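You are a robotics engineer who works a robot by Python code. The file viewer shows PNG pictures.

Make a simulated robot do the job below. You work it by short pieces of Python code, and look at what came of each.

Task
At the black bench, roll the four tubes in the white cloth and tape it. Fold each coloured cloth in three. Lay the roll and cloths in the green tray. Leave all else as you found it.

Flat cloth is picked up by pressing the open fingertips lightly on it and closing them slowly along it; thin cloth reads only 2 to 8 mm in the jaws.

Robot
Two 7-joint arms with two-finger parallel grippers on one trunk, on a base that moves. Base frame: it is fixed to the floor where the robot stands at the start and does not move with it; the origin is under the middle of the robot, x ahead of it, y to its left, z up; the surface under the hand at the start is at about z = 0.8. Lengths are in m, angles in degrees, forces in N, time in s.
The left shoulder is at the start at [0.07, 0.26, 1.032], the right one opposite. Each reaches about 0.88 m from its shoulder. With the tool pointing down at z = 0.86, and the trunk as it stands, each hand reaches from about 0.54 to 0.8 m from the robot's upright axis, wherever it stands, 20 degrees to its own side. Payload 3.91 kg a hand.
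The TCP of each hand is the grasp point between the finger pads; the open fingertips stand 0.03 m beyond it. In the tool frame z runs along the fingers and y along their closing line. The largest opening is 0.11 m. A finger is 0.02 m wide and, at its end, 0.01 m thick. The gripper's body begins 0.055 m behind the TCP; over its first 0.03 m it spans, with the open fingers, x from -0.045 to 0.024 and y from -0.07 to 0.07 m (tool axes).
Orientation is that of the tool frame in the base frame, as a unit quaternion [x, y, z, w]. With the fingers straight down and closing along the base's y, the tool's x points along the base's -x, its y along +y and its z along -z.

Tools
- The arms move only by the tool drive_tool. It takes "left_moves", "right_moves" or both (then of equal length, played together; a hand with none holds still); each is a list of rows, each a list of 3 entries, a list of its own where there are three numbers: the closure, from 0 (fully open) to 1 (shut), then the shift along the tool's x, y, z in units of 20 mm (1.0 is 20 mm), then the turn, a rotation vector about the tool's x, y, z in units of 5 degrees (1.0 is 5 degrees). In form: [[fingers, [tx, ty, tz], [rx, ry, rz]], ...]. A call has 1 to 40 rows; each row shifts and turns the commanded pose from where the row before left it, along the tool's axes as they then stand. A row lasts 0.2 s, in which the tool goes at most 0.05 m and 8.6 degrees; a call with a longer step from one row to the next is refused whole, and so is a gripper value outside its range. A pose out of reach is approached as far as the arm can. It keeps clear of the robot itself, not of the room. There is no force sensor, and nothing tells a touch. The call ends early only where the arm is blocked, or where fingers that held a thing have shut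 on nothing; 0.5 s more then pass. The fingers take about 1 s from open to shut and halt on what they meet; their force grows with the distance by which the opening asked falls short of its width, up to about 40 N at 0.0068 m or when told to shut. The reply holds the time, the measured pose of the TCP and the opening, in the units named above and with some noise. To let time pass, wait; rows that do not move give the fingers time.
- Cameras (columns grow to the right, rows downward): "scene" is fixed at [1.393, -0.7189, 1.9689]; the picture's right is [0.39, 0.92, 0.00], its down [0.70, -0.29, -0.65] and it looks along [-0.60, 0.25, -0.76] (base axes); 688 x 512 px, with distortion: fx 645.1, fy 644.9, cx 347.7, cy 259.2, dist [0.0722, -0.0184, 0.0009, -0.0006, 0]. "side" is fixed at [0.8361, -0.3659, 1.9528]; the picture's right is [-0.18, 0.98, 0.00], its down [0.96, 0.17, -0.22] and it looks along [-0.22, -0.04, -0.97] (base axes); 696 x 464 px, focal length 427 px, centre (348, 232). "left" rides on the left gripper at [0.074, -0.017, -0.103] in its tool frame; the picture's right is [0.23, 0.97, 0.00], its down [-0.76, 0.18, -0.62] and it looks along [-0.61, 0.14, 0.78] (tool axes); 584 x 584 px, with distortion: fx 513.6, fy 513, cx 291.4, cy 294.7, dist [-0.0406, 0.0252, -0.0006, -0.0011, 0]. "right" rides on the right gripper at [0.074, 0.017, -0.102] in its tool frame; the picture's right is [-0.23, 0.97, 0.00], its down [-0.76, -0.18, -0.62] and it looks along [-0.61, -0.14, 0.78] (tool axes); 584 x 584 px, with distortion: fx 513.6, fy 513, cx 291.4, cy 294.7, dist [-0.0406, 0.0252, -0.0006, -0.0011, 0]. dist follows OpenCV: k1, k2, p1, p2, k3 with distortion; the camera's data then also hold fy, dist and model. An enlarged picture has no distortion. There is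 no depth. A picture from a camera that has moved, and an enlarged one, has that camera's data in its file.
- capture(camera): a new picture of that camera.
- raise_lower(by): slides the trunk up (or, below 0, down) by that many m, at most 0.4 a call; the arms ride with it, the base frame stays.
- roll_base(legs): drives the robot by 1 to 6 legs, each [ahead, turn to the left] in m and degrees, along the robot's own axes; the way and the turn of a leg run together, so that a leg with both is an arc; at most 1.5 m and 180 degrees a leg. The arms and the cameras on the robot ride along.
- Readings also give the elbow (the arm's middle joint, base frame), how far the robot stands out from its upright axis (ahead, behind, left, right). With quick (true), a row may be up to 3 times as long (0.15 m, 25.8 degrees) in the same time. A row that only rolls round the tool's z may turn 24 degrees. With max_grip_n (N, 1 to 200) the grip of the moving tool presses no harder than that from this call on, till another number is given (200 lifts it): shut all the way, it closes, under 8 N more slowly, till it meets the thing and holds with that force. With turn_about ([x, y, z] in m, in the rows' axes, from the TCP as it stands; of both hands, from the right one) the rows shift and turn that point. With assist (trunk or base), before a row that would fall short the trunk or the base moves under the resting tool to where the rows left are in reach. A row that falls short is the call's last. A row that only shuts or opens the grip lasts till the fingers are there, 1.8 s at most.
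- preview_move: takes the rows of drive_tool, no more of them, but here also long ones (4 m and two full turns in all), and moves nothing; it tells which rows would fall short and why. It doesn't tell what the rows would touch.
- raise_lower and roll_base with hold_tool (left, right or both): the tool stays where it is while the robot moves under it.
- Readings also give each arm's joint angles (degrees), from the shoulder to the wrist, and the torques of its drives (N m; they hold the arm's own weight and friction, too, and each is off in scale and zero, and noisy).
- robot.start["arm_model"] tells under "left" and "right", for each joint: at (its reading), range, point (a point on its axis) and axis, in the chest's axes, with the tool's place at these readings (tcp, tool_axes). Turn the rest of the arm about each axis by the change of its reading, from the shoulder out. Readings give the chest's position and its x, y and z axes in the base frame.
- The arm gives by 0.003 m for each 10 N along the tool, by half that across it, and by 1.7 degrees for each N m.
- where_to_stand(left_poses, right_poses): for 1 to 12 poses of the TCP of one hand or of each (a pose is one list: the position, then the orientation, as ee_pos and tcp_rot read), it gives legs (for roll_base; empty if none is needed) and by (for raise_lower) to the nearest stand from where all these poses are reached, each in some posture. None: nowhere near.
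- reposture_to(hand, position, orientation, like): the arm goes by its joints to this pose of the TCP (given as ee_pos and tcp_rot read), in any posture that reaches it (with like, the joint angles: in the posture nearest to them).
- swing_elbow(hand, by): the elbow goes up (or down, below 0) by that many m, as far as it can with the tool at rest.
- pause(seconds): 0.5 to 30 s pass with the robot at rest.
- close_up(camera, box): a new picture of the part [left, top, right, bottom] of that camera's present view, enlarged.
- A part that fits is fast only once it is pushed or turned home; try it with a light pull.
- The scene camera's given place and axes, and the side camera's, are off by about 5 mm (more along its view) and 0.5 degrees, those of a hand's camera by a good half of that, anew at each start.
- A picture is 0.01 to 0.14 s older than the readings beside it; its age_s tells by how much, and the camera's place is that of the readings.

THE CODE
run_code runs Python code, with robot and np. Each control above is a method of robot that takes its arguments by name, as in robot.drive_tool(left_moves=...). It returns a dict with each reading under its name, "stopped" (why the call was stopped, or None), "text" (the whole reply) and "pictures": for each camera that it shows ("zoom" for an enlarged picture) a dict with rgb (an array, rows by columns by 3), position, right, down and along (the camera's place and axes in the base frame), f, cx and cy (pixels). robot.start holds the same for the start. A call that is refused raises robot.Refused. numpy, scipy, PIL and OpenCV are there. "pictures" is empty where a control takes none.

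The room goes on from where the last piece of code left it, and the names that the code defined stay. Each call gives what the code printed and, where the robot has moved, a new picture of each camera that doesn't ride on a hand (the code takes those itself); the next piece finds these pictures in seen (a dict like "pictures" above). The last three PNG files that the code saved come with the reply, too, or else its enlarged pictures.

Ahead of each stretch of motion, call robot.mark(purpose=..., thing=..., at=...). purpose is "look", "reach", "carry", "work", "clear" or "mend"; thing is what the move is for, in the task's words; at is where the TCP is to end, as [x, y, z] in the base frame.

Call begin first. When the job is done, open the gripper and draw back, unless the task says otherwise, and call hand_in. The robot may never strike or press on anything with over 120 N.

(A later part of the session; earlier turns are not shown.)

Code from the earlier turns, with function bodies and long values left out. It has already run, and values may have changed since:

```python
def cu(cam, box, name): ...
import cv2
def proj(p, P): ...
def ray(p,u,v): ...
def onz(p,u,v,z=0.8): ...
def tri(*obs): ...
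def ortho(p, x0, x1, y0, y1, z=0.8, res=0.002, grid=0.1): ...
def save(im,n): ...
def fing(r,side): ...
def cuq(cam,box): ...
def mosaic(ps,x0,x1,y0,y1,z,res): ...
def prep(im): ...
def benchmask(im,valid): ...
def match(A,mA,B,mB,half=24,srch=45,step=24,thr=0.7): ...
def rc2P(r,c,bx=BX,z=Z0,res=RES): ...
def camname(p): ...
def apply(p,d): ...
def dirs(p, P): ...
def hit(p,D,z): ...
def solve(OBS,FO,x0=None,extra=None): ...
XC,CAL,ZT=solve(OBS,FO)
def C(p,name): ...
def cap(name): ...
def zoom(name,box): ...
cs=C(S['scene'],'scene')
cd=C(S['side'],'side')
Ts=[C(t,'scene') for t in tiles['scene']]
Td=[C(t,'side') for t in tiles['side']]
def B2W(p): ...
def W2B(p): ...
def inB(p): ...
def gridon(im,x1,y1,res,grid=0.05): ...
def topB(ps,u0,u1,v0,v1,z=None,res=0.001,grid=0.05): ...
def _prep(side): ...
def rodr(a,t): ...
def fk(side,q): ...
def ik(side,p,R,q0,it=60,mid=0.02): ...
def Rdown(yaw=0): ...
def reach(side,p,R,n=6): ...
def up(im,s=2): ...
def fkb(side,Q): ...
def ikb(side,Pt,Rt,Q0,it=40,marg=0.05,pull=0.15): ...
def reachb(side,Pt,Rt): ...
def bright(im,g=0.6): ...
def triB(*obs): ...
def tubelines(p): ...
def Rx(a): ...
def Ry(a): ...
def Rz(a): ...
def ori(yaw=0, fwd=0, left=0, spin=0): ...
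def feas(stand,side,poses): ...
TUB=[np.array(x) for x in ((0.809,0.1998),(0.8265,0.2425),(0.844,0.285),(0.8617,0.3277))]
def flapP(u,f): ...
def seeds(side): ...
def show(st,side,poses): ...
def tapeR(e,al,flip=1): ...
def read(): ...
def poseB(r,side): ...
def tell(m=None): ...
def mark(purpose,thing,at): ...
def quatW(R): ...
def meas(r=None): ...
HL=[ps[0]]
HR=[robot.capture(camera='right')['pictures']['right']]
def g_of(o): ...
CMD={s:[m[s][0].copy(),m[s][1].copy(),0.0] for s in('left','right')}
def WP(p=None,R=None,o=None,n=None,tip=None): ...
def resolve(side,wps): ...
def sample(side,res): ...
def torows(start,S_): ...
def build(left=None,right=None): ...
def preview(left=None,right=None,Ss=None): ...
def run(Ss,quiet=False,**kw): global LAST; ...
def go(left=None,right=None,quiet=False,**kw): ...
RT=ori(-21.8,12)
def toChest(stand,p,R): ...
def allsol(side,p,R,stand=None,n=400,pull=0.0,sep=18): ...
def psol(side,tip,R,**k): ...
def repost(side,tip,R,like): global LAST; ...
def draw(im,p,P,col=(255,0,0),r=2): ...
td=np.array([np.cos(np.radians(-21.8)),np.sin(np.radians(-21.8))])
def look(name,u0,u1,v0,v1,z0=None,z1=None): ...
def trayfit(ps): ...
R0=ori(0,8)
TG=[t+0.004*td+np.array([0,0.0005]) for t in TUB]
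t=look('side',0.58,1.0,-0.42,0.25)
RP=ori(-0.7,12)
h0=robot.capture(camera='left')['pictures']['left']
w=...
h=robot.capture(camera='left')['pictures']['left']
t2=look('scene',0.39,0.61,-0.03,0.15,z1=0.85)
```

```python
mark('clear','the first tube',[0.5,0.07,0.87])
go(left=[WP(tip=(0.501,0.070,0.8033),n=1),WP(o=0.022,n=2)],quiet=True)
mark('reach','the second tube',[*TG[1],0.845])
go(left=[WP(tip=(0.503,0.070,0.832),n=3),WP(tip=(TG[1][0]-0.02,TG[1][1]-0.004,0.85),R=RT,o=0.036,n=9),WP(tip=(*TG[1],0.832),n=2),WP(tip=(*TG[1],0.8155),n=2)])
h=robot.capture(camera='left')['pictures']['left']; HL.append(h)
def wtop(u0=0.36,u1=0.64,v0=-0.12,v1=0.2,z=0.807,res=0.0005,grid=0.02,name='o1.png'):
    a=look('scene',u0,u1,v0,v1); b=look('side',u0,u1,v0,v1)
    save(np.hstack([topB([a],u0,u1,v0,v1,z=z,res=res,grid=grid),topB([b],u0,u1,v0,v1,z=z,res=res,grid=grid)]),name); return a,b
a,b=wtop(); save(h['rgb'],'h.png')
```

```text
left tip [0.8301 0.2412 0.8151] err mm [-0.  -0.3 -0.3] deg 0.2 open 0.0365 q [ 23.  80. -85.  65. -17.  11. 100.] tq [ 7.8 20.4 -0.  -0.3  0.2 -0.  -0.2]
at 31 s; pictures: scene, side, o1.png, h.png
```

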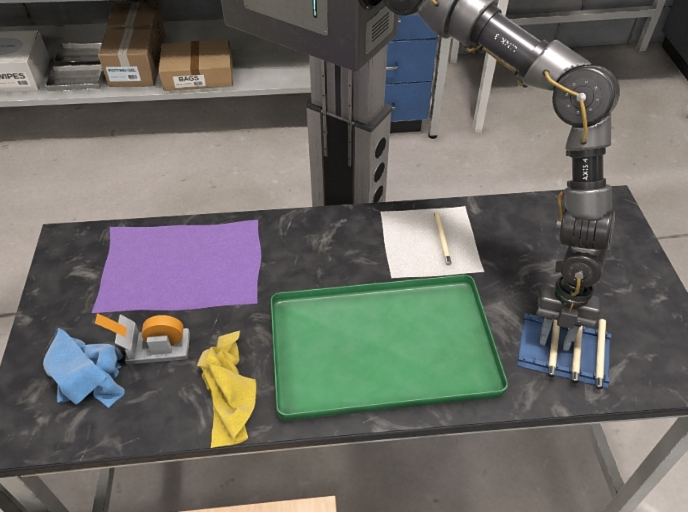

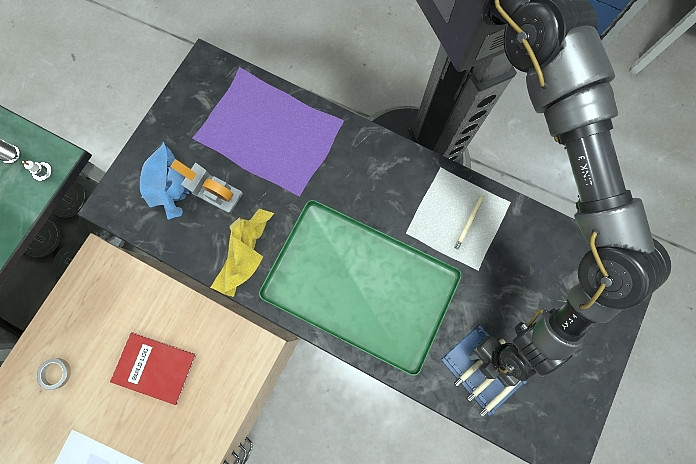

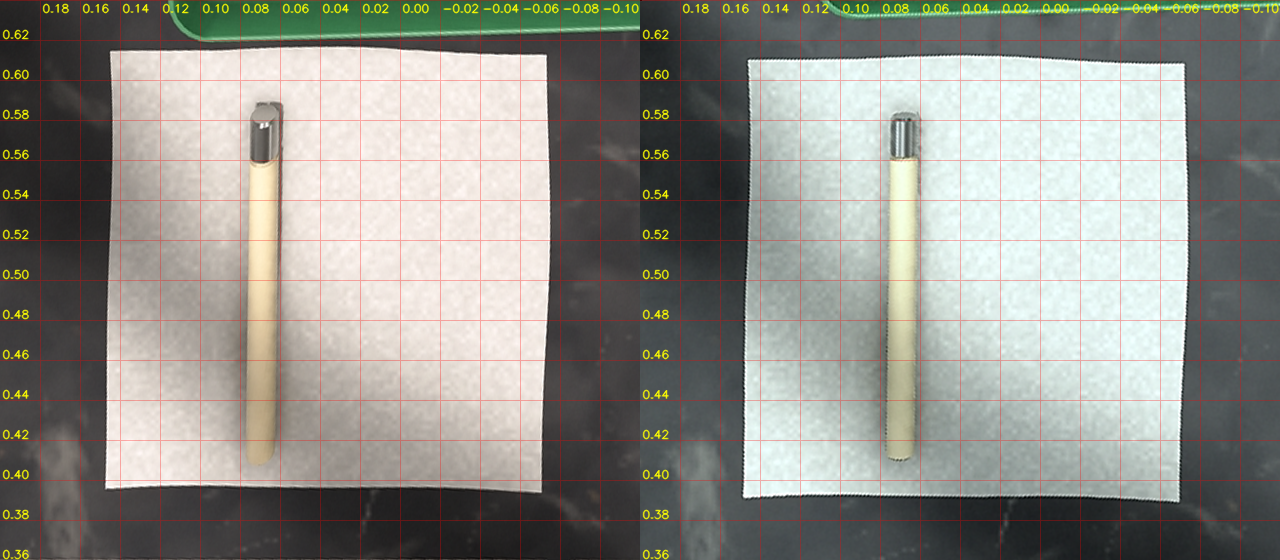

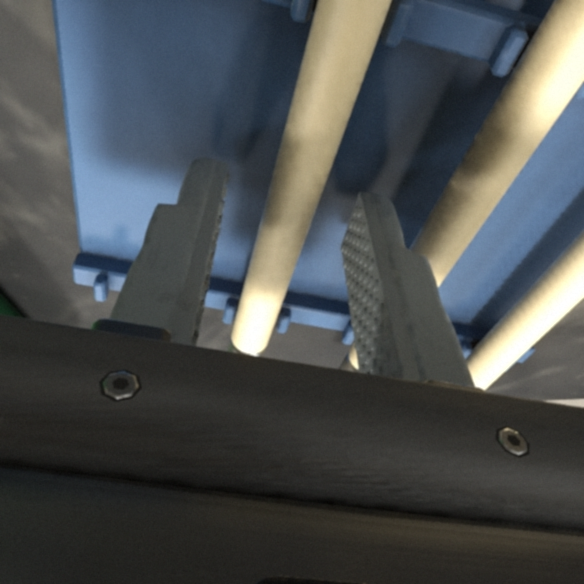

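```python
def tube(i,vdown,vend,nm):
    mark('reach',nm,[*TG[i],0.845]); go(left=[WP(o=0.0,n=1)],max_grip_n=10,quiet=True)
    o=meas()['left'][2]; print('grip',o)
    if not 0.010<o<0.017: return False
    mark('carry',nm,[0.495,vend,0.833])
    w=[WP(tip=(*TG[i],0.848),n=3),WP(tip=(0.53,vdown+0.008,0.846),R=RP,n=10+(i>1)),WP(tip=(0.501,vdown,0.826),n=2)]
    w+=[WP(tip=(0.501,vdown,0.8033),n=3)] if vdown==vend else [WP(tip=(0.501,vdown,0.8052),n=3),WP(tip=(0.501,vend,0.8035),n=4)]
    ok=go(left=w+[WP(n=1)]); 
    mark('clear',nm,[0.5,vend,0.86]); go(left=[WP(o=0.021,n=2)],quiet=True); return ok
def totube(i,nm):
    mark('reach',nm,[*TG[i],0.845]); v=CMD['left'][0][1]
    return go(left=[WP(tip=(0.503,v,0.832),n=3),WP(tip=(TG[i][0]-0.02,TG[i][1]-0.004,0.85),R=RT,o=0.036,n=11),WP(tip=(*TG[i],0.832),n=2),WP(tip=(*TG[i],0.8155),n=2)])
if tube(1,0.041,0.041,'the second tube'): totube(2,'the third tube')
h=robot.capture(camera='left')['pictures']['left']; HL.append(h)
a,b=wtop(); save(h['rgb'],'h.png')
```

```text
grip 0.0137
left tip [0.5014 0.0409 0.8031] err mm [ 0.5 -0.2 -0.1] deg 0.2 open 0.0137 q [  5.  68. -98. 125.  26. -62. 108.] tq [ 4.2 12.1 -2.7  6.9 -0.1  0.1 -0.2]
left tip [0.8481 0.2837 0.8149] err mm [ 0.3 -0.4 -0.6] deg 0.1 open 0.0353 q [ 21.  77. -84.  52. -16.  21.  97.] tq [ 8.2 21.5 -0.6 -1.5  0.1 -0.  -0.2]
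at 43 s; pictures: scene, side, o1.png, h.png
```

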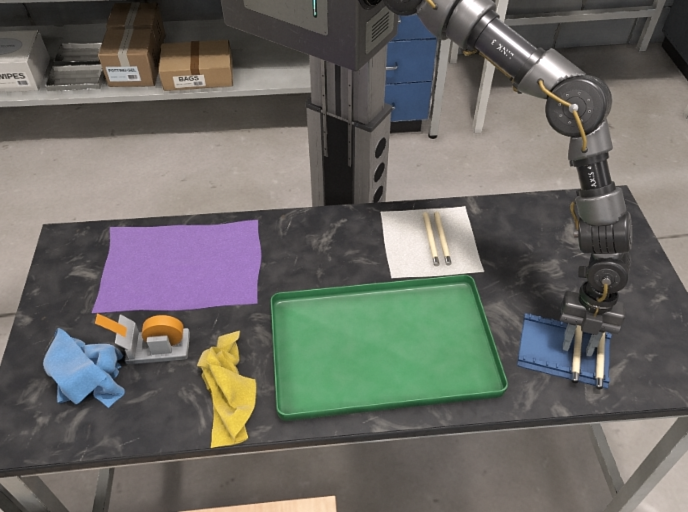

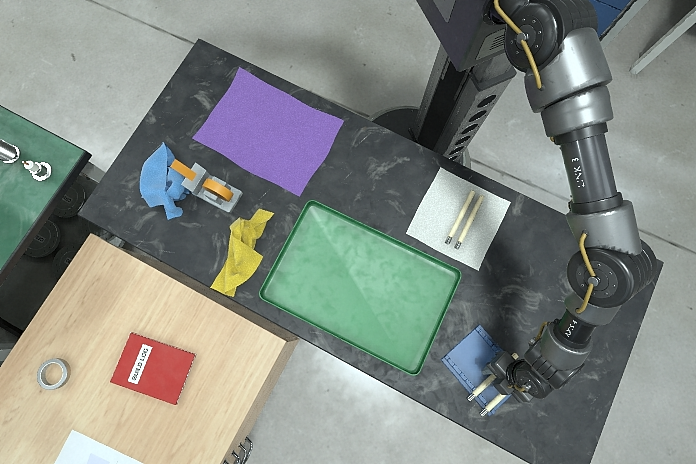

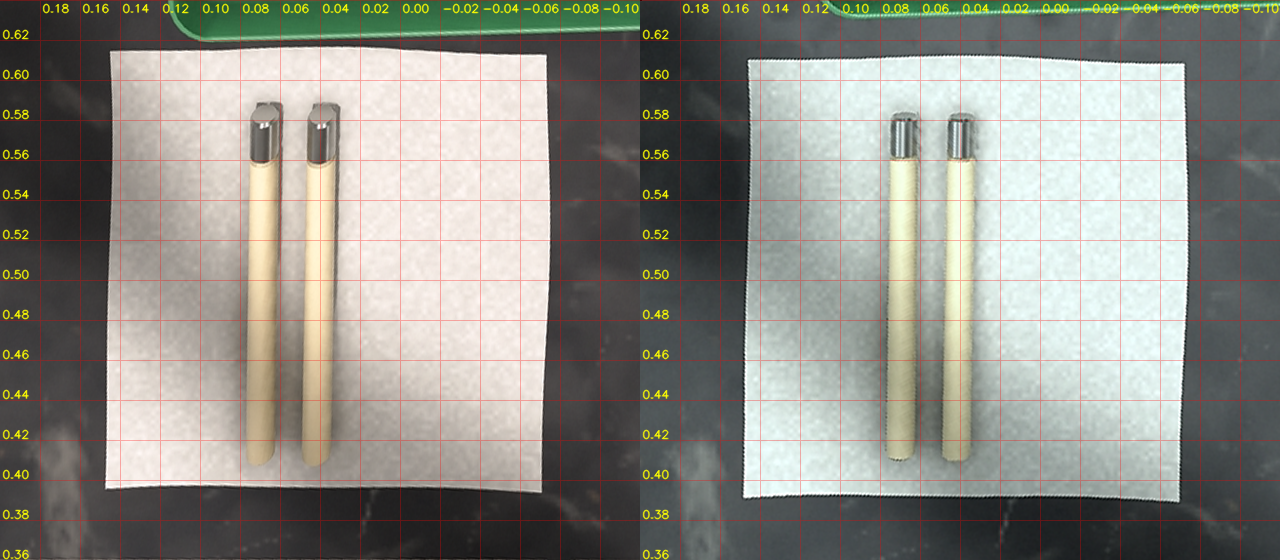

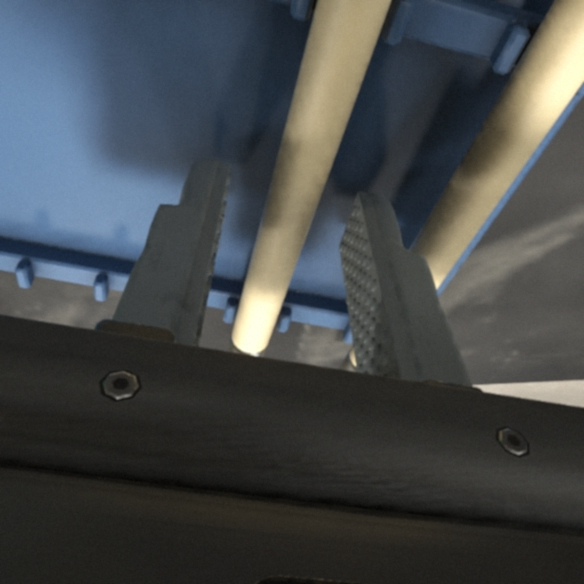

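```python
if tube(2,0.0135,0.0278,'the third tube'): totube(3,'the fourth tube')
h=robot.capture(camera='left')['pictures']['left']; HL.append(h)
a,b=wtop(); save(h['rgb'],'h.png')
```

```text
grip 0.0137
left tip [0.5022 0.0266 0.8033] err mm [ 1.3 -1.1 -0.1] deg 0.2 open 0.0137 q [  3.  67. -94. 125.  22. -64. 109.] tq [ 3.4 12.4 -2.8  6.6  0.1  0.1 -0.3]
left tip [0.8655 0.3258 0.8154] err mm [ 0.1 -0.8 -0.1] deg 0.1 open 0.0365 q [ 22.  70. -86.  29. -18.  36.  92.] tq [ 8.  21.2 -1.1 -2.5  0.1  0.  -0.3]
at 55 s; pictures: scene, side, o1.png, h.png
```

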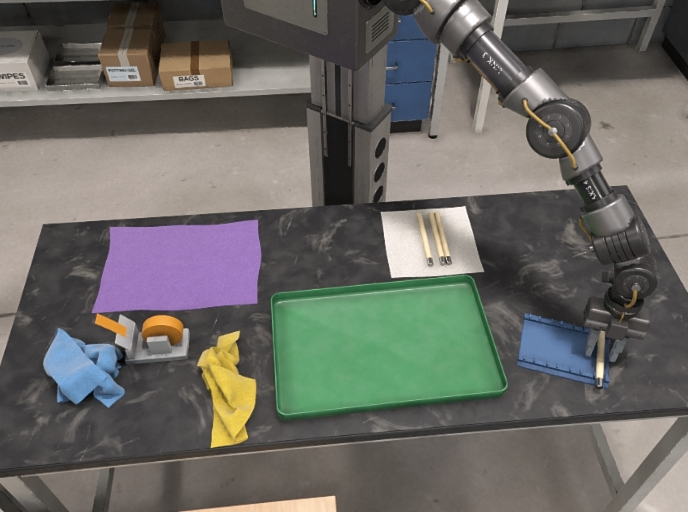

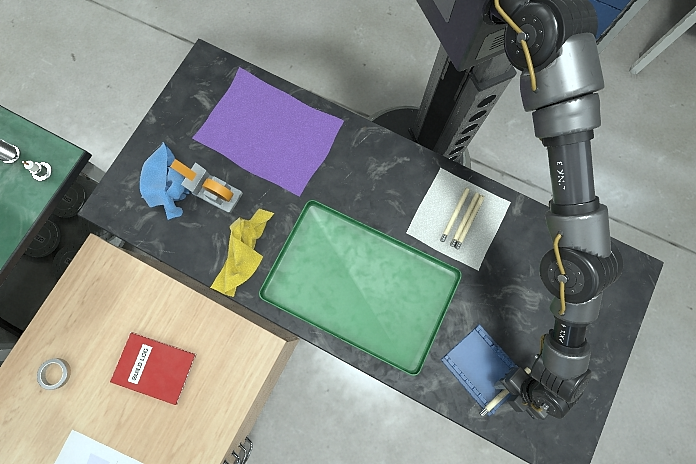

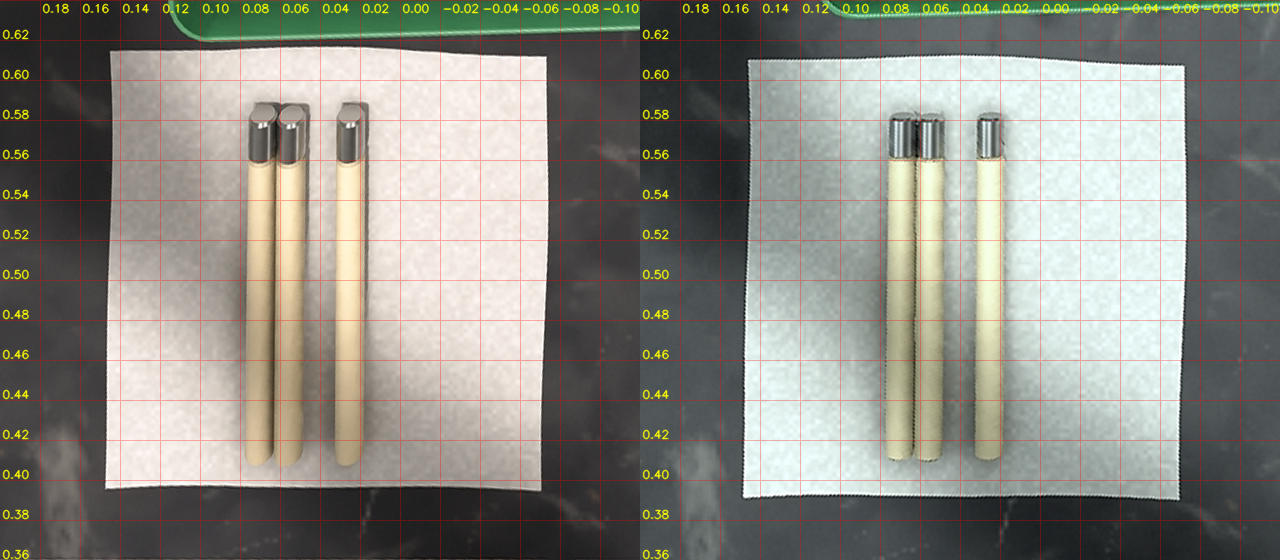

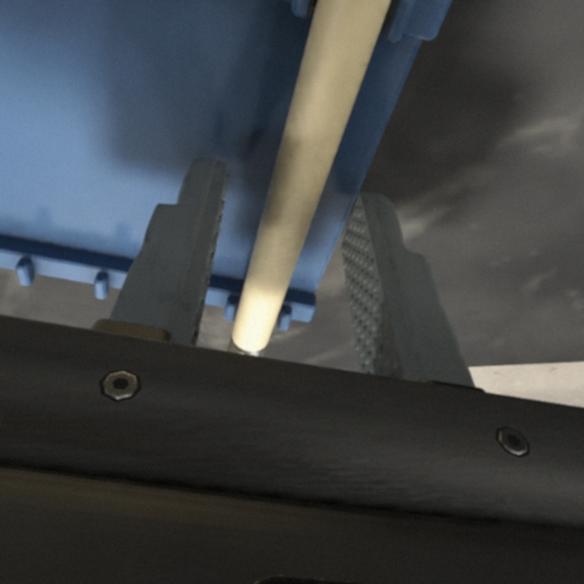

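```python
if tube(3,-0.002,0.0142,'the fourth tube'):
    mark('reach','the white cloth',[0.47,-0.03,0.885])
    go(left=[WP(tip=(0.501,0.0142,0.828),n=3),WP(tip=(0.47,-0.03,0.855),o=0.04,n=4)])
h=robot.capture(camera='left')['pictures']['left']; HL.append(h)
a,b=wtop(); save(h['rgb'],'h.png')
```

```text
grip 0.0137
left tip [0.5018 0.013  0.8033] err mm [ 0.8 -1.2 -0.2] deg 0.1 open 0.0137 q [  1.  65. -89. 125.  20. -66. 109.] tq [ 3.4 11.2 -2.6  6.8  0.   0.1 -0.4]
left tip [ 0.4711 -0.0305  0.8549] err mm [ 1.1 -0.5 -0.1] deg 0.2 open 0.0407 q [-46.  -6.  20. 137. -36. -78.  56.] tq [-4.  -0.3 -2.7  8.  -0.   0.1 -0.3]
at 68 s; pictures: scene, side, o1.png, h.png
```

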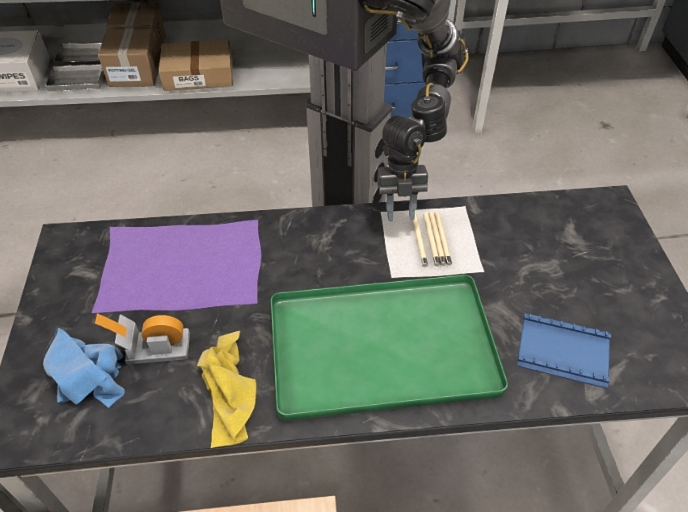

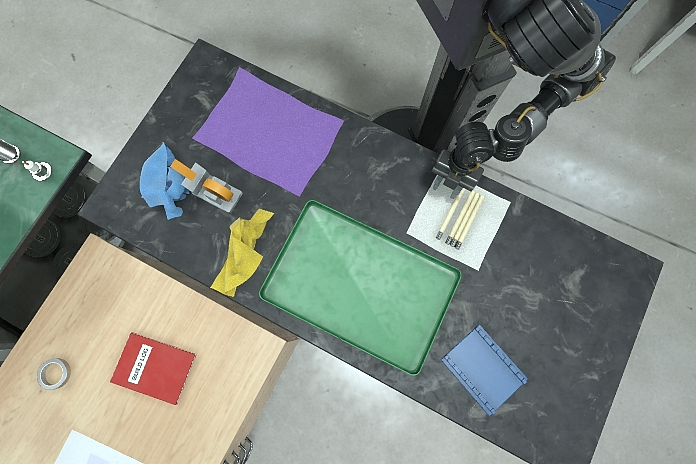

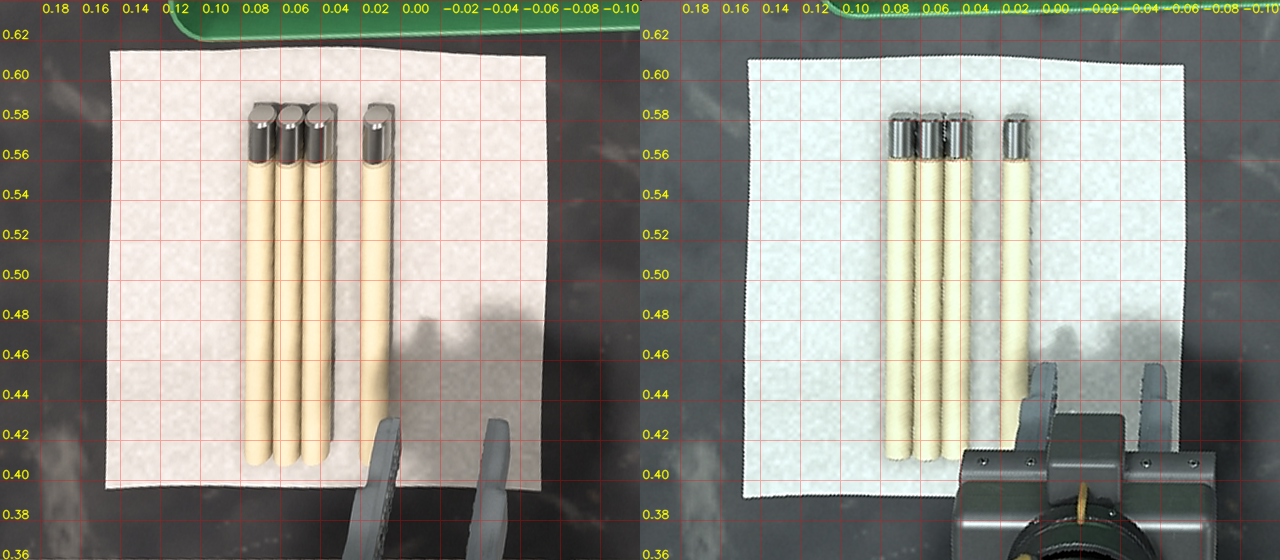

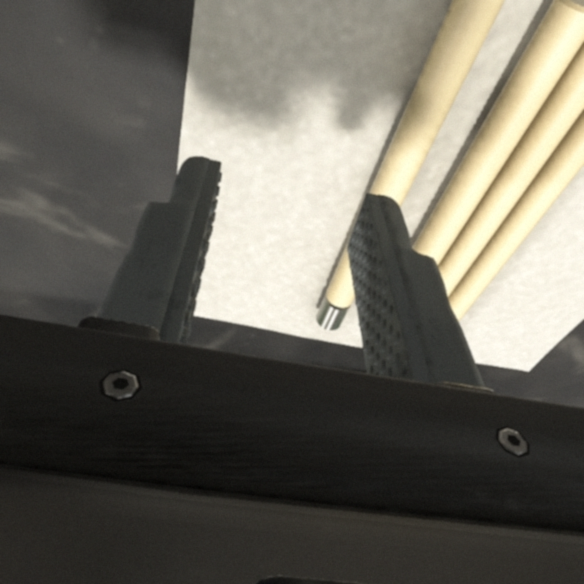

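```python
st=meas()['stand']; print(st)
for ph in range(-37,50,12):
    m_,Q=feas((st[0],st[1],ph,st[3]),'left',[(CMD['left'][0],CMD['left'][1])]); print(ph,m_.round(),np.degrees(Q).round())
tl=[-30,-15,0,15,30,45,60]
for ph in (25,35,42):
    s_=(st[0],st[1],ph,st[3]); print(ph)
    for side,u,fs in (('left',0.405,(10,20,30)),('right',0.59,(0,10,20))):
        for f in fs:
            print('  ',side.ljust(5),u,'f',f,'|',' | '.join(show(s_,side,[(np.array((u,v,z))-0.03*ori(0,f,t)[:,2],ori(0,f,t)) for t in tl]) for v,z in ((-0.055,0.8),(0.0,0.87),(0.08,0.82),(0.135,0.8))))
```

```text
(np.float64(0.16208486391306604), np.float64(-0.19050550356953697), np.float64(-37.505903873647725), np.float64(1.3822))
-37 [7.] [[ 13.  61. -92. 137. -16. -83. 142.]]
-25 [9.] [[-27.  38. -35. 135.   8. -87.  65.]]
-13 [13.] [[-26.   6.  -6. 131. -30. -93.  50.]]
-1 [19.] [[ -8.  22. -43. 125.  11. -96.  36.]]
11 [18.] [[ -5.  11. -39. 118.  -4. -97.  33.]]
23 [18.] [[  1.   4. -45. 111.  -5. -97.  27.]]
35 [19.] [[  5.  -2. -50. 103.  -8. -96.  22.]]
47 [15.] [[  8.  -8. -60.  94.   6. -94.   6.]]
25
   left  0.405 f 10 | 39 29 25 14  3  .  . | 27 23 13  4  .  .  . | 39 33 23 18  7  .  . | 46 39 27 25 15  4  2
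   left  0.405 f 20 | 36 33 35 18  6  .  . | 24 20 20 10  .  .  . | 36 30 28 26 11  5  2 | 43 36 32 33 20 11  7
   left  0.405 f 30 | 35 33 31 20  8  2  . | 22 19 19 14  7  4  2 | 34 29 26 29 20 14  9 | 41 34 31 33 27 21 15
   right 0.59 f 0 |  7 11 17 11 18 30 31 |  .  2  9 10  2 28 32 |  .  .  4  7 14 21 23 |  .  .  .  5 11 15 17
   right 0.59 f 10 |  8 13 23 21 23 30 30 |  .  4 13 18 14 30 29 |  .  .  7 12 16 21 22 |  .  .  .  7 12 16 17
   right 0.59 f 20 |  8 14 26 30 28 29 28 |  .  5 15 28 26 27 27 |  .  . 10 15 19 21 21 |  .  .  .  8 13 16 16
35
   left  0.405 f 10 | 41 26 25 16  6  .  . | 34 22 13  6  .  .  . | 40 31 23 19 10  .  . | 41 35 24 26 17  7  2
   left  0.405 f 20 | 42 39 35 21 10  .  . | 30 26 24 13  .  .  . | 41 35 31 28 15  5  2 | 49 42 38 38 23 11  7
   left  0.405 f 30 | 40 37 34 24 12  3  . | 28 24 24 19  8  5  2 | 40 33 30 29 20 15 10 | 47 40 36 36 27 21 16
   right 0.59 f 0 |  .  7 17 10 18 30 32 |  .  .  6 16  . 28 33 |  .  7 11 10 14 27 27 |  .  .  6  9 15 21 23
   right 0.59 f 10 |  .  9 21 24 30 32 31 |  .  . 10 23 14 33 31 |  . 10 16 18 20 25 26 |  .  .  8 13 17 22 22
   right 0.59 f 20 |  2 11 23 36 30 30 28 |  .  . 12 26 30 30 29 |  . 12 19 23 24 25 24 |  .  . 10 15 19 21 21
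42
   left  0.405 f 10 | 35 25 24 18  9  2  . | 33 21 13  7  .  .  . | 37 29 22 20 12  4  . | 38 33 24 27 19 11  3
   left  0.405 f 20 | 41 36 32 24 13  5  . | 34 29 25 16  4  .  . | 47 40 30 30 18  7  2 | 49 46 41 41 27 15  7
   left  0.405 f 30 | 43 40 35 22 16  6  . | 31 27 27 22  9  6  3 | 43 38 34 33 22 15 10 | 52 45 40 40 26 21 16
   right 0.59 f 0 |  .  5 16  9 21 31 33 |  .  .  5 15  2 29 34 |  8 10 16 12 16 29 29 |  .  6 11 12 16 25 25
   right 0.59 f 10 |  .  8 20 25 32 32 31 |  .  .  8 23 15 32 31 |  9 12 20 21 22 28 27 |  .  7 14 17 20 25 25
   right 0.59 f 20 |  .  9 22 38 32 30 28 |  .  . 10 25 29 30 29 |  9 12 22 28 27 28 26 |  .  8 16 20 22 24 23
at 68 s; pictures: none, as the robot has not moved
```

```python
def sync(*sides):
    mm=meas()
    for s in sides: CMD[s][0],CMD[s][1]=mm[s][0].copy(),mm[s][1].copy()
mark('reach','the white cloth',[0.47,-0.03,0.885])
LAST=robot.roll_base(legs=[[0,73]],hold_tool='left'); print(LAST['stopped']); sync('left','right'); m=tell()
RR=ori(-0.7,10)
r=preview(right=[WP(tip=(0.68,-0.15,1.05),R=ori(0,25)),WP(tip=(0.62,-0.07,0.87),R=RR)])
psol('right',(0.66,-0.16,1.0),ori(0,20),sep=25)
psol('right',(0.59,-0.055,0.8),RR,sep=25)
```

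```text
None
left tcp [ 0.4646 -0.0306  0.884 ] tip [ 0.4707 -0.0306  0.8546] z [ 0.21  0.   -0.98] y [0.01 1.   0.  ] open 0.0407 q [  -7.   -7.  -18.  112.  -55. -100.   52.]
right tcp [ 0.7579 -0.4391  1.3957] tip [ 0.7579 -0.4391  1.3657] z [ 0.  0. -1.] y [-0.3   0.95  0.  ] open 0.1098 q [154.  -1. 145.  98.  28.  57. 172.]
stand [ 0.162 -0.191 17.488  1.381] t 76.2
preview 22 rows: right hand would fall short: row 3, 4, 5, 6, 7, 8, 9, 10, 11, 12, 13, 14, 16, 17, 18, 19, 20, 21, 22 (row 3: joint 3, 7 at its end (1 is at the shoulder); short by 0.017 m and 2.0 degrees; another posture of the arm reaches the last pose; with assist the robot looks for a place from which the rows are in reach)
    [ 100.    4. -129.  115.  -63.  -22. -144.] margin 18 elbow [ 0.67 -0.3   1.43]
    [  72.  -13. -133.   74.  -52.  -16. -161.] margin 10 elbow [ 0.6  -0.22  1.25]
    [ 46.  -2. -78.  66. -76. -55. 164.] margin 8 elbow [ 0.56 -0.3   1.12]
    [ 16.  -7. -52.  77.  37. -89.  33.] margin 15 elbow [ 0.4  -0.31  1.03]
    [ 16. -13. -50.  70.  64. -84.   6.] margin 9 elbow [ 0.39 -0.28  1.04]
    [ 16.  -5. -49.  79.  12. -89.  55.] margin 18 elbow [ 0.41 -0.33  1.03]
    [ 27.  -4. -45.  69. -68. -82. 129.] margin 16 elbow [ 0.48 -0.31  1.06]
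    [ 17.  -4. -44.  79. -16. -89.  78.] margin 19 elbow [ 0.42 -0.33  1.03]
    [ 20.  -4. -41.  76. -41. -88. 100.] margin 18 elbow [ 0.44 -0.33  1.04]
at 76 s; pictures: scene, side
```

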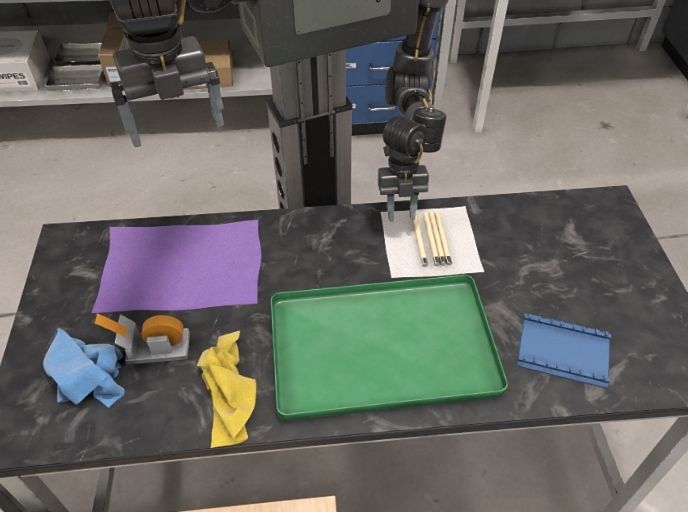

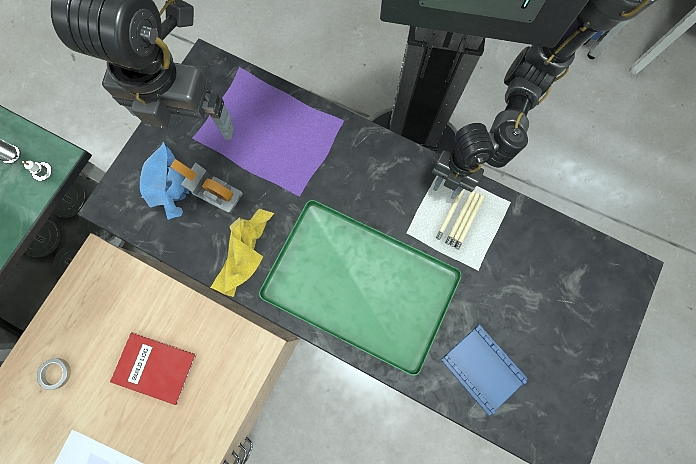

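```python
print(LAST['text'])
st=meas()['stand']
for ph in (17.5,35):
    s_=(st[0],st[1],ph,st[3])
    for f in (12,25):
        print('heading',ph,'f',f); psol('left',(0.405,-0.05,0.83),ori(0,f),stand=s_,sep=25)
s_=(st[0],st[1],35,st[3])
for f in (10,20):
    print('right f',f); psol('right',(0.59,-0.055,0.8),ori(0,f),stand=s_,sep=25)
    print(' B'); psol('right',(0.59,0.135,0.8),ori(0,f),stand=s_,sep=25)
```

```text
clock: 76.2
left_ee_pos: [0.4341, -0.1683, 0.884]
left_tcp_rot: [0.154, 0.983, -0.015, 0.102]
left_opening: 0.0407
left_joint angles: [-6.8, -6.8, -17.8, 112.3, -54.8, -100.3, 51.8]
left_joint torques: [8.72, -6.6, -4.34, 7.84, -0.08, 0.17, -0.3]
left_elbow: [0.152, -0.025, 1.006]
right_ee_pos: [0.5916, -0.6459, 1.3957]
right_tcp_rot: [0.0, 1.0, 0.0, 0.001]
right_opening: 0.1098
right_joint angles: [154.5, -0.7, 145.3, 98.5, 27.9, 57.2, 172.3]
right_joint torques: [15.55, -2.56, -2.23, -5.78, 0.06, 0.07, -0.02]
right_elbow: [0.353, -0.504, 1.712]
trunk travel left (down, up): [-0.891, 0.049]
robot x, y, heading: [0.0995, -0.2283, 0.3]
stands out: [0.54, 0.28, 0.32, 0.48]
chest position: [0.0973, -0.231, 1.3814]
chest axes: [[1.0, 0.0011, 0.0], [-0.0011, 1.0, 0.0001], [0.0, -0.0001, 1.0]]
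cut short: leg 1
heading 17.5 f 12
    [  70.   -9. -139.  115.  -59.  -48. -164.] margin 8 elbow [0.5  0.11 1.23]
    [  24.   16. -104.  114.   78.  -98.    9.] margin 5 elbow [0.27 0.19 1.04]
    [ 15.  19. -89. 116.  53. -95.  19.] margin 19 elbow [0.21 0.2  1.03]
    [  7.  20. -74. 117.  28. -94.  31.] margin 21 elbow [0.17 0.19 1.02]
    [ -0.  17. -60. 117.   1. -93.  43.] margin 21 elbow [0.14 0.17 1.01]
    [ -6.  13. -47. 117. -24. -93.  55.] margin 21 elbow [0.12 0.13 1.01]
    [ -9.   6. -35. 116. -49. -95.  67.] margin 20 elbow [0.11 0.09 1.  ]
    [-12.  -3. -21. 114. -77. -98.  78.] margin 7 elbow [0.11 0.03 1.01]
heading 17.5 f 25
    [  63.  -16. -144.  116.  -81.  -64. -137.] margin 2 elbow [0.48 0.06 1.19]
    [  41.   16. -131.  117.   57.  -87.   57.] margin 15 elbow [0.34 0.23 1.09]
    [  38.   21. -121.  118.   29.  -86.   74.] margin 25 elbow [0.32 0.25 1.09]
    [  34.   24. -109.  119.    2.  -86.   90.] margin 25 elbow [0.3  0.26 1.08]
    [ 29.  24. -96. 118. -28. -86. 108.] margin 25 elbow [0.28 0.25 1.07]
    [ 24.  22. -84. 117. -56. -87. 125.] margin 26 elbow [0.26 0.23 1.05]
    [ 18.  18. -74. 116. -81. -89. 139.] margin 3 elbow [0.24 0.2  1.03]
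    [-24.  -5. -45. 117.  66. -59. -49.] margin 18 elbow [ 0.04 -0.01  1.03]
heading 35 f 12
    [  55.   -4. -112.  103.  -76.  -50.  162.] margin 8 elbow [0.35 0.19 1.15]
    [ 17.   4. -92. 103.  77. -97. -18.] margin 7 elbow [0.16 0.12 1.02]
    [ 11.   7. -81. 106.  49. -94.  -2.] margin 20 elbow [0.12 0.12 1.01]
    [  6.   8. -71. 108.  24. -93.  14.] margin 21 elbow [0.1  0.11 1.01]
    [  3.   7. -62. 108.  -2. -93.  29.] margin 22 elbow [0.09 0.09 1.  ]
    [ -1.   4. -51. 107. -29. -93.  45.] margin 21 elbow [0.08 0.07 1.  ]
    [ -2.  -1. -42. 106. -55. -95.  61.] margin 20 elbow [0.09 0.04 1.  ]
    [ -4.  -8. -32. 102. -81. -98.  76.] margin 3 elbow [0.11 0.01 1.01]
heading 35 f 25
    [  54.   -3. -120.  108.  -65.  -67.  162.] margin 10 elbow [0.34 0.2  1.15]
    [ 37.   8. -98. 108. -65. -76. 133.] margin 19 elbow [0.24 0.21 1.08]
    [ 18.  16. -92. 111.  25. -80.  35.] margin 32 elbow [0.12 0.19 1.03]
    [ 13.  13. -92. 110.  48. -79.  10.] margin 34 elbow [0.11 0.16 1.02]
    [ 29.  13. -89. 110. -49. -79. 107.] margin 34 elbow [0.19 0.21 1.05]
    [ 24.  16. -88. 111. -25. -80.  81.] margin 32 elbow [0.15 0.21 1.04]
    [-12.  -2. -61. 108.  65. -67. -45.] margin 18 elbow [ 0.04 -0.01  1.01]
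right f 10
    [  70.    9. -125.   91.  -57.  -29. -152.] margin 20 elbow [ 0.67 -0.19  1.23]
    [  55.   16.  -97.   88.  -74.  -43. -165.] margin 7 elbow [ 0.66 -0.25  1.16]
    [ 16.   5. -56.  86.  80. -96.  10.] margin 4 elbow [ 0.47 -0.3   1.02]
    [ 12.   7. -51.  91.  55. -94.  30.] margin 20 elbow [ 0.46 -0.33  1.02]
    [  9.   8. -43.  94.  29. -94.  49.] margin 21 elbow [ 0.45 -0.34  1.01]
    [  7.   7. -34.  95.  -1. -94.  70.] margin 21 elbow [ 0.44 -0.35  1.01]
    [  7.   5. -26.  94. -27. -94.  88.] margin 21 elbow [ 0.44 -0.34  1.01]
    [  8.   2. -20.  91. -53. -94. 107.] margin 20 elbow [ 0.44 -0.32  1.01]
    [ 11.  -1. -14.  87. -78. -96. 127.] margin 6 elbow [ 0.45 -0.29  1.02]
 B
    [  66.  -20. -127.   36.  -57.   -3. -169.] margin 2 elbow [ 0.53 -0.06  1.22]
    [ 57. -16. -92.  29. -63. -31. 165.] margin 6 elbow [ 0.54 -0.08  1.19]
    [ 50. -13. -66.  34. -59. -54. 147.] margin 10 elbow [ 0.54 -0.11  1.16]
    [ 39. -11. -46.  44. -43. -74. 121.] margin 11 elbow [ 0.52 -0.14  1.11]
    [ 32. -12. -41.  51. -18. -81.  94.] margin 10 elbow [ 0.49 -0.16  1.09]
    [ 29. -16. -40.  52.  15. -81.  63.] margin 7 elbow [ 0.46 -0.15  1.08]
right f 20
    [  68.    3. -127.   91.  -65.  -39. -141.] margin 18 elbow [ 0.65 -0.16  1.22]
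    [  54.   11. -101.   88.  -80.  -53. -154.] margin 4 elbow [ 0.64 -0.23  1.15]
    [ 18.  12. -70.  92.  60. -92.  43.] margin 22 elbow [ 0.5  -0.33  1.03]
    [ 16.  15. -63.  95.  29. -92.  68.] margin 23 elbow [ 0.5  -0.36  1.03]
    [ 14.  15. -55.  96.   1. -92.  87.] margin 23 elbow [ 0.5  -0.37  1.02]
    [ 13.  14. -47.  96. -25. -92. 107.] margin 23 elbow [ 0.49 -0.36  1.02]
    [ 14.  11. -40.  92. -55. -92. 129.] margin 22 elbow [ 0.49 -0.34  1.02]
    [ 17.   8. -38.  88. -80. -92. 151.] margin 4 elbow [ 0.5  -0.31  1.03]
    [  2. -20. -21.  87.  81. -55. -27.] margin 2 elbow [ 0.32 -0.22  1.03]
 B
    [ 54. -16. -90.  35. -61. -46. 167.] margin 4 elbow [ 0.53 -0.09  1.17]
    [ 43. -11. -64.  45. -47. -71. 139.] margin 11 elbow [ 0.52 -0.13  1.12]
    [ 36. -10. -57.  52. -24. -79. 113.] margin 13 elbow [ 0.5  -0.16  1.09]
    [ 31. -11. -56.  54.   4. -81.  85.] margin 11 elbow [ 0.48 -0.17  1.08]
    [ 29. -16. -53.  50.  31. -78.  58.] margin 7 elbow [ 0.45 -0.15  1.08]
at 76 s; pictures: none, as the robot has not moved
```

```python
mark('reach','the white cloth',[0.407,0.057,0.885])
LAST=robot.roll_base(legs=[[0,18]]); print(LAST['stopped']); sync('left','right'); m=tell()
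RH=ori(10,45); sol=allsol('right',np.array((0.72,-0.14,1.06))-0.03*RH[:,2],RH,sep=20)
for q,mg,el in sol: print(q.round(),round(mg),el.round(2))
```

```text
None
left tcp [0.3998 0.0562 0.8839] tip [0.4057 0.0581 0.8545] z [ 0.19  0.06 -0.98] y [-0.31  0.95  0.  ] open 0.0407 q [  -7.   -7.  -18.  112.  -55. -100.   52.]
right tcp [ 0.8061 -0.2407  1.3956] tip [ 0.8061 -0.2407  1.3656] z [ 0. -0. -1.] y [-0.58  0.81 -0.  ] open 0.1098 q [154.  -1. 145.  98.  28.  57. 172.]
stand [ 0.163 -0.191 35.664  1.381] t 78.3
[  84.   36. -139.  136.   64. -108.   81.] 7 [ 0.75 -0.35  1.32]
[  71.   44. -119.  136.   48. -109.   80.] 6 [ 0.73 -0.4   1.27]
[  55.   47.  -94.  136.   32. -109.   78.] 6 [ 0.71 -0.44  1.22]
[  41.   46.  -74.  136.   19. -110.   77.] 5 [ 0.67 -0.45  1.17]
[  19.   34.  -39.  136.   -7. -110.   74.] 5 [ 0.59 -0.45  1.08]
[  10.   20.  -18.  136.  -29. -110.   72.] 5 [ 0.52 -0.41  1.03]
[   7.    2.    2.  136.  -52. -109.   69.] 6 [ 0.45 -0.33  1.01]
[  10.  -12.   18.  137.  -73. -108.   68.] 7 [ 0.4  -0.25  1.02]
at 78 s; pictures: scene, side
```

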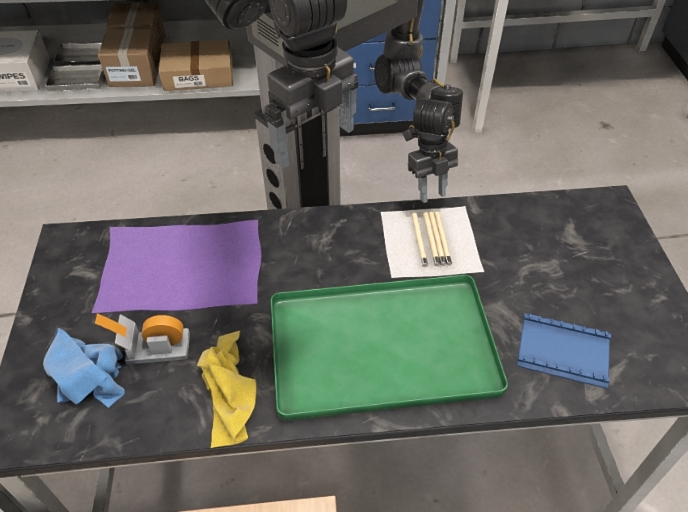

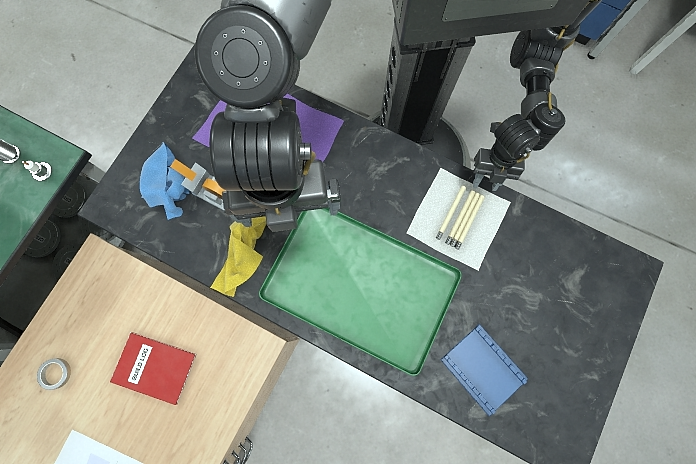

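```python
def jpath(side,q0,q1,stand=None):
    stand=stand or meas()['stand']; Q=np.radians(np.linspace(q0,q1,25)); x,R,P,A=fkb(side,Q); Rr=Rz(stand[2]); o=np.array([stand[0],stand[1],stand[3]])
    X=x@Rr.T+o; Rb=Rr@R; f=np.stack([X+Rb@np.array([0,s*0.065,0.03]) for s in(-1,1)],1)
    d=X[-1]-X[0]; d/=np.linalg.norm(d); off=np.linalg.norm((X-X[0])-np.outer((X-X[0])@d,d),axis=1)
    return X,f[...,2].min(),off.max()
for tip,R in (((0.72,-0.08,0.98),ori(10,30)),((0.70,-0.06,0.96),ori(0,25)),((0.76,-0.05,1.0),ori(15,40))):
    for q,mg,el in allsol('right',np.array(tip)-0.03*R[:,2],R,sep=25):
        if mg>8:
            X,lo,off=jpath('right',m['right_q'],q); print(tip,q.round(),round(mg),'lowest finger %.3f off %.2f'%(lo,off),X[12].round(2))
```

```text
(0.72, -0.08, 0.98) [  95.   16. -131.  115.  -69.  -37. -144.] 15 lowest finger 0.980 off 0.67 [ 0.3  -0.41  1.93]
(0.72, -0.08, 0.98) [  26.   28.  -52.  117.   30. -106.   48.] 9 lowest finger 0.980 off 0.40 [ 0.86 -0.64  1.64]
(0.72, -0.08, 0.98) [  17.   19.  -32.  118.   -0. -105.   57.] 10 lowest finger 0.980 off 0.39 [ 0.89 -0.62  1.59]
(0.72, -0.08, 0.98) [  13.   10.  -16.  117.  -26. -106.   66.] 9 lowest finger 0.980 off 0.37 [ 0.92 -0.58  1.57]
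(0.7, -0.06, 0.96) [  93.   11. -131.  108.  -68.  -27. -136.] 16 lowest finger 0.960 off 0.69 [ 0.31 -0.4   1.94]
(0.76, -0.05, 1.0) [  95.   15. -132.  111.  -69.  -45. -149.] 15 lowest finger 1.000 off 0.67 [ 0.31 -0.4   1.95]
(0.76, -0.05, 1.0) [ 41.  31. -75. 112.  54. -99.  38.] 16 lowest finger 1.000 off 0.37 [ 0.82 -0.64  1.7 ]
(0.76, -0.05, 1.0) [ 32.  30. -59. 114.  29. -97.  49.] 18 lowest finger 1.000 off 0.38 [ 0.83 -0.65  1.67]
(0.76, -0.05, 1.0) [ 25.  26. -43. 114.   2. -97.  61.] 18 lowest finger 1.000 off 0.39 [ 0.85 -0.64  1.65]
(0.76, -0.05, 1.0) [ 21.  20. -30. 114. -23. -97.  73.] 18 lowest finger 1.000 off 0.38 [ 0.88 -0.62  1.64]
(0.76, -0.05, 1.0) [ 19.  13. -18. 113. -48. -98.  85.] 17 lowest finger 1.000 off 0.36 [ 0.9  -0.58  1.64]
(0.76, -0.05, 1.0) [  20.    3.   -4.  111.  -75. -102.   96.] 9 lowest finger 1.000 off 0.33 [ 0.93 -0.52  1.63]
at 78 s; pictures: none, as the robot has not moved
```

```python
mark('reach','the white cloth',[0.74,-0.055,1.02])
try:
    repost('right',(0.76,-0.05,1.0),ori(15,40),[25,26,-43,114,2,-97,61])
except robot.Refused as e: print('refused',e)
m=tell()
h=robot.capture(camera='right')['pictures']['right']; HR.append(h); save(h['rgb'],'h.png')
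```

```text
right err [-0.7  0.6  0.1] deg 0.16 [ 25.8  26.3 -44.5 114.2   3.9 -96.8  61.1]
left tcp [0.3996 0.0563 0.884 ] tip [0.4054 0.0583 0.8546] z [ 0.19  0.06 -0.98] y [-0.31  0.95  0.  ] open 0.0407 q [  -7.   -7.  -18.  112.  -55. -100.   52.]
right tcp [ 0.7407 -0.0544  1.0231] tip [ 0.7594 -0.0494  1.0002] z [ 0.62  0.17 -0.76] y [-0.26  0.97 -0.  ] open 0.1098 q [ 26.  26. -44. 114.   4. -97.  61.]
stand [ 0.162 -0.191 35.671  1.381] t 87.5
at 88 s; pictures: scene, side, h.png
```

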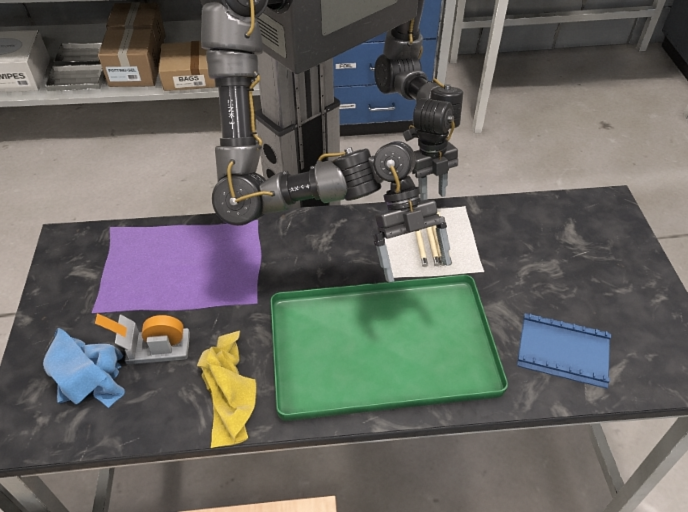

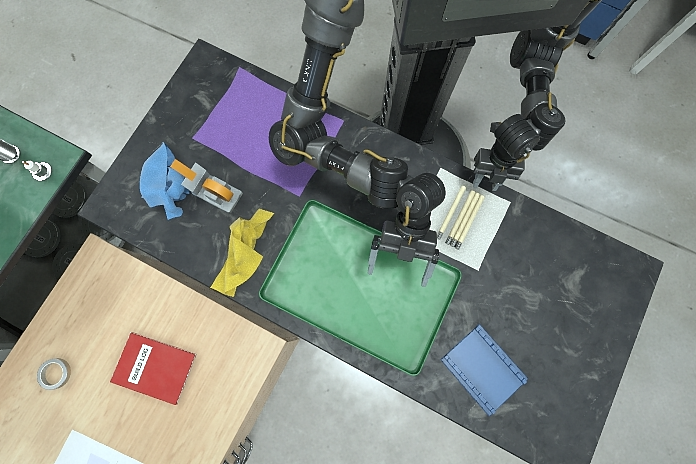

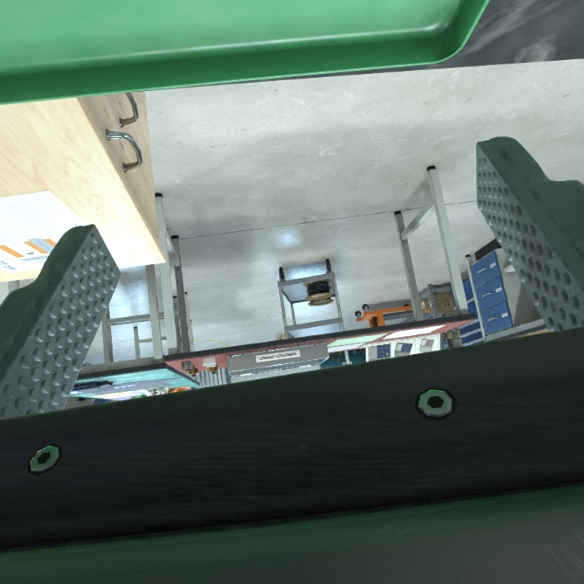

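```python
RL=ori(-0.7,22); RR=ori(-0.7,12)
def low(R,opening=0.0):  # how far the lowest fingertip corner lies under the tip's centre
    return 0.0085*abs(R[2,0])+(opening/2+0.009)*abs(R[2,1])
uL,uR=0.407,0.596
wl=[WP(tip=(uL,-0.04,0.84),R=RL,o=0.038,n=10),WP(tip=(uL,-0.053,0.815),n=3),WP(tip=(uL,-0.053,ZT+low(RL)+0.001),n=3)]
wr=[WP(tip=(uR+0.015,-0.055,0.85),R=RR,o=0.038,n=10),WP(tip=(uR,-0.055,0.815),n=3),WP(tip=(uR,-0.055,ZT+low(RR)+0.001),n=3)]
fl=[WP(tip=(uL,-0.035,0.802),n=2),WP(tip=(uL,0.0,0.85),R=ori(-0.7,22,-8),n=4),WP(tip=(uL,0.08,0.825),R=ori(-0.7,22,-20),n=5)]
fr=[WP(tip=(uR,-0.037,0.802),n=2),WP(tip=(uR,0.0,0.85),R=ori(-0.7,12,-8),n=4),WP(tip=(uR,0.08,0.825),R=ori(-0.7,12,-20),n=5)]
r=preview(left=wl+fl,right=wr+fr)
```

```text
preview 27 rows: every row is in reach
at 88 s; pictures: scene, side
```

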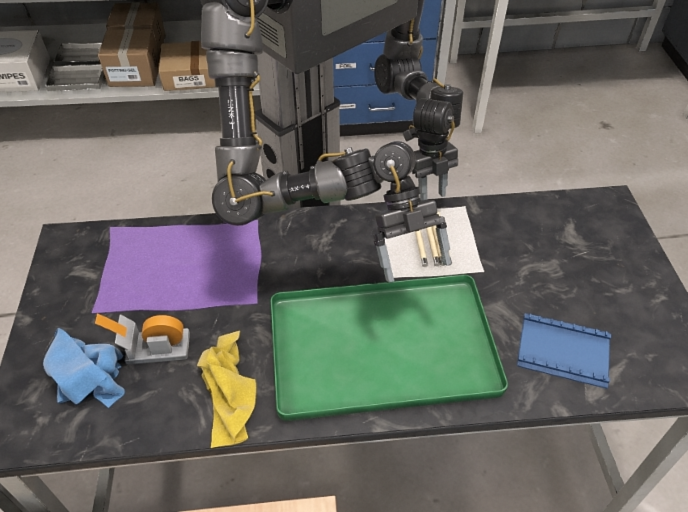

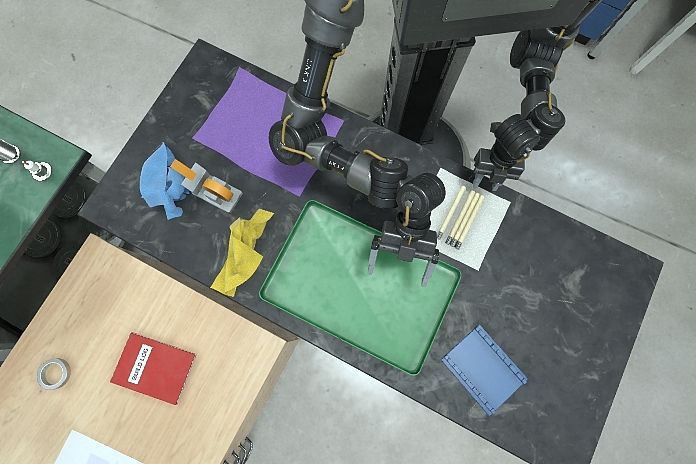

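```python
mark('reach','the white cloth',[uR,-0.055,0.83])
go(left=wl,right=wr,max_grip_n=25)
def hands(name='h.png'):
    a=cap('left'); b=cap('right'); save(np.hstack([a['rgb'][:400],b['rgb'][:400]]),name); return a,b
hl,hr=hands()
t2=look('scene',0.39,0.61,-0.1,0.1,z1=0.85); save(t2['rgb'],'z1.png')
```

```text
left tip [ 0.4065 -0.0529  0.8045] err mm [-0.5 -0.1  1.9] deg 0.4 open 0.0376 q [ 26.  12. -88. 104. -40. -76.  95.] tq [10.7 -3.4 -1.   6.4 -0.1  0.4 -0.2]
right tip [ 0.5956 -0.055   0.8019] err mm [-0.4 -0.   0.8] deg 0.2 open 0.0369 q [  8.   9. -41.  96.  14. -93.  63.] tq [ 7.9 -1.7  2.1  5.8  0.2  0.1  0. ]
at 91 s; pictures: scene, side, h.png, z1.png
```

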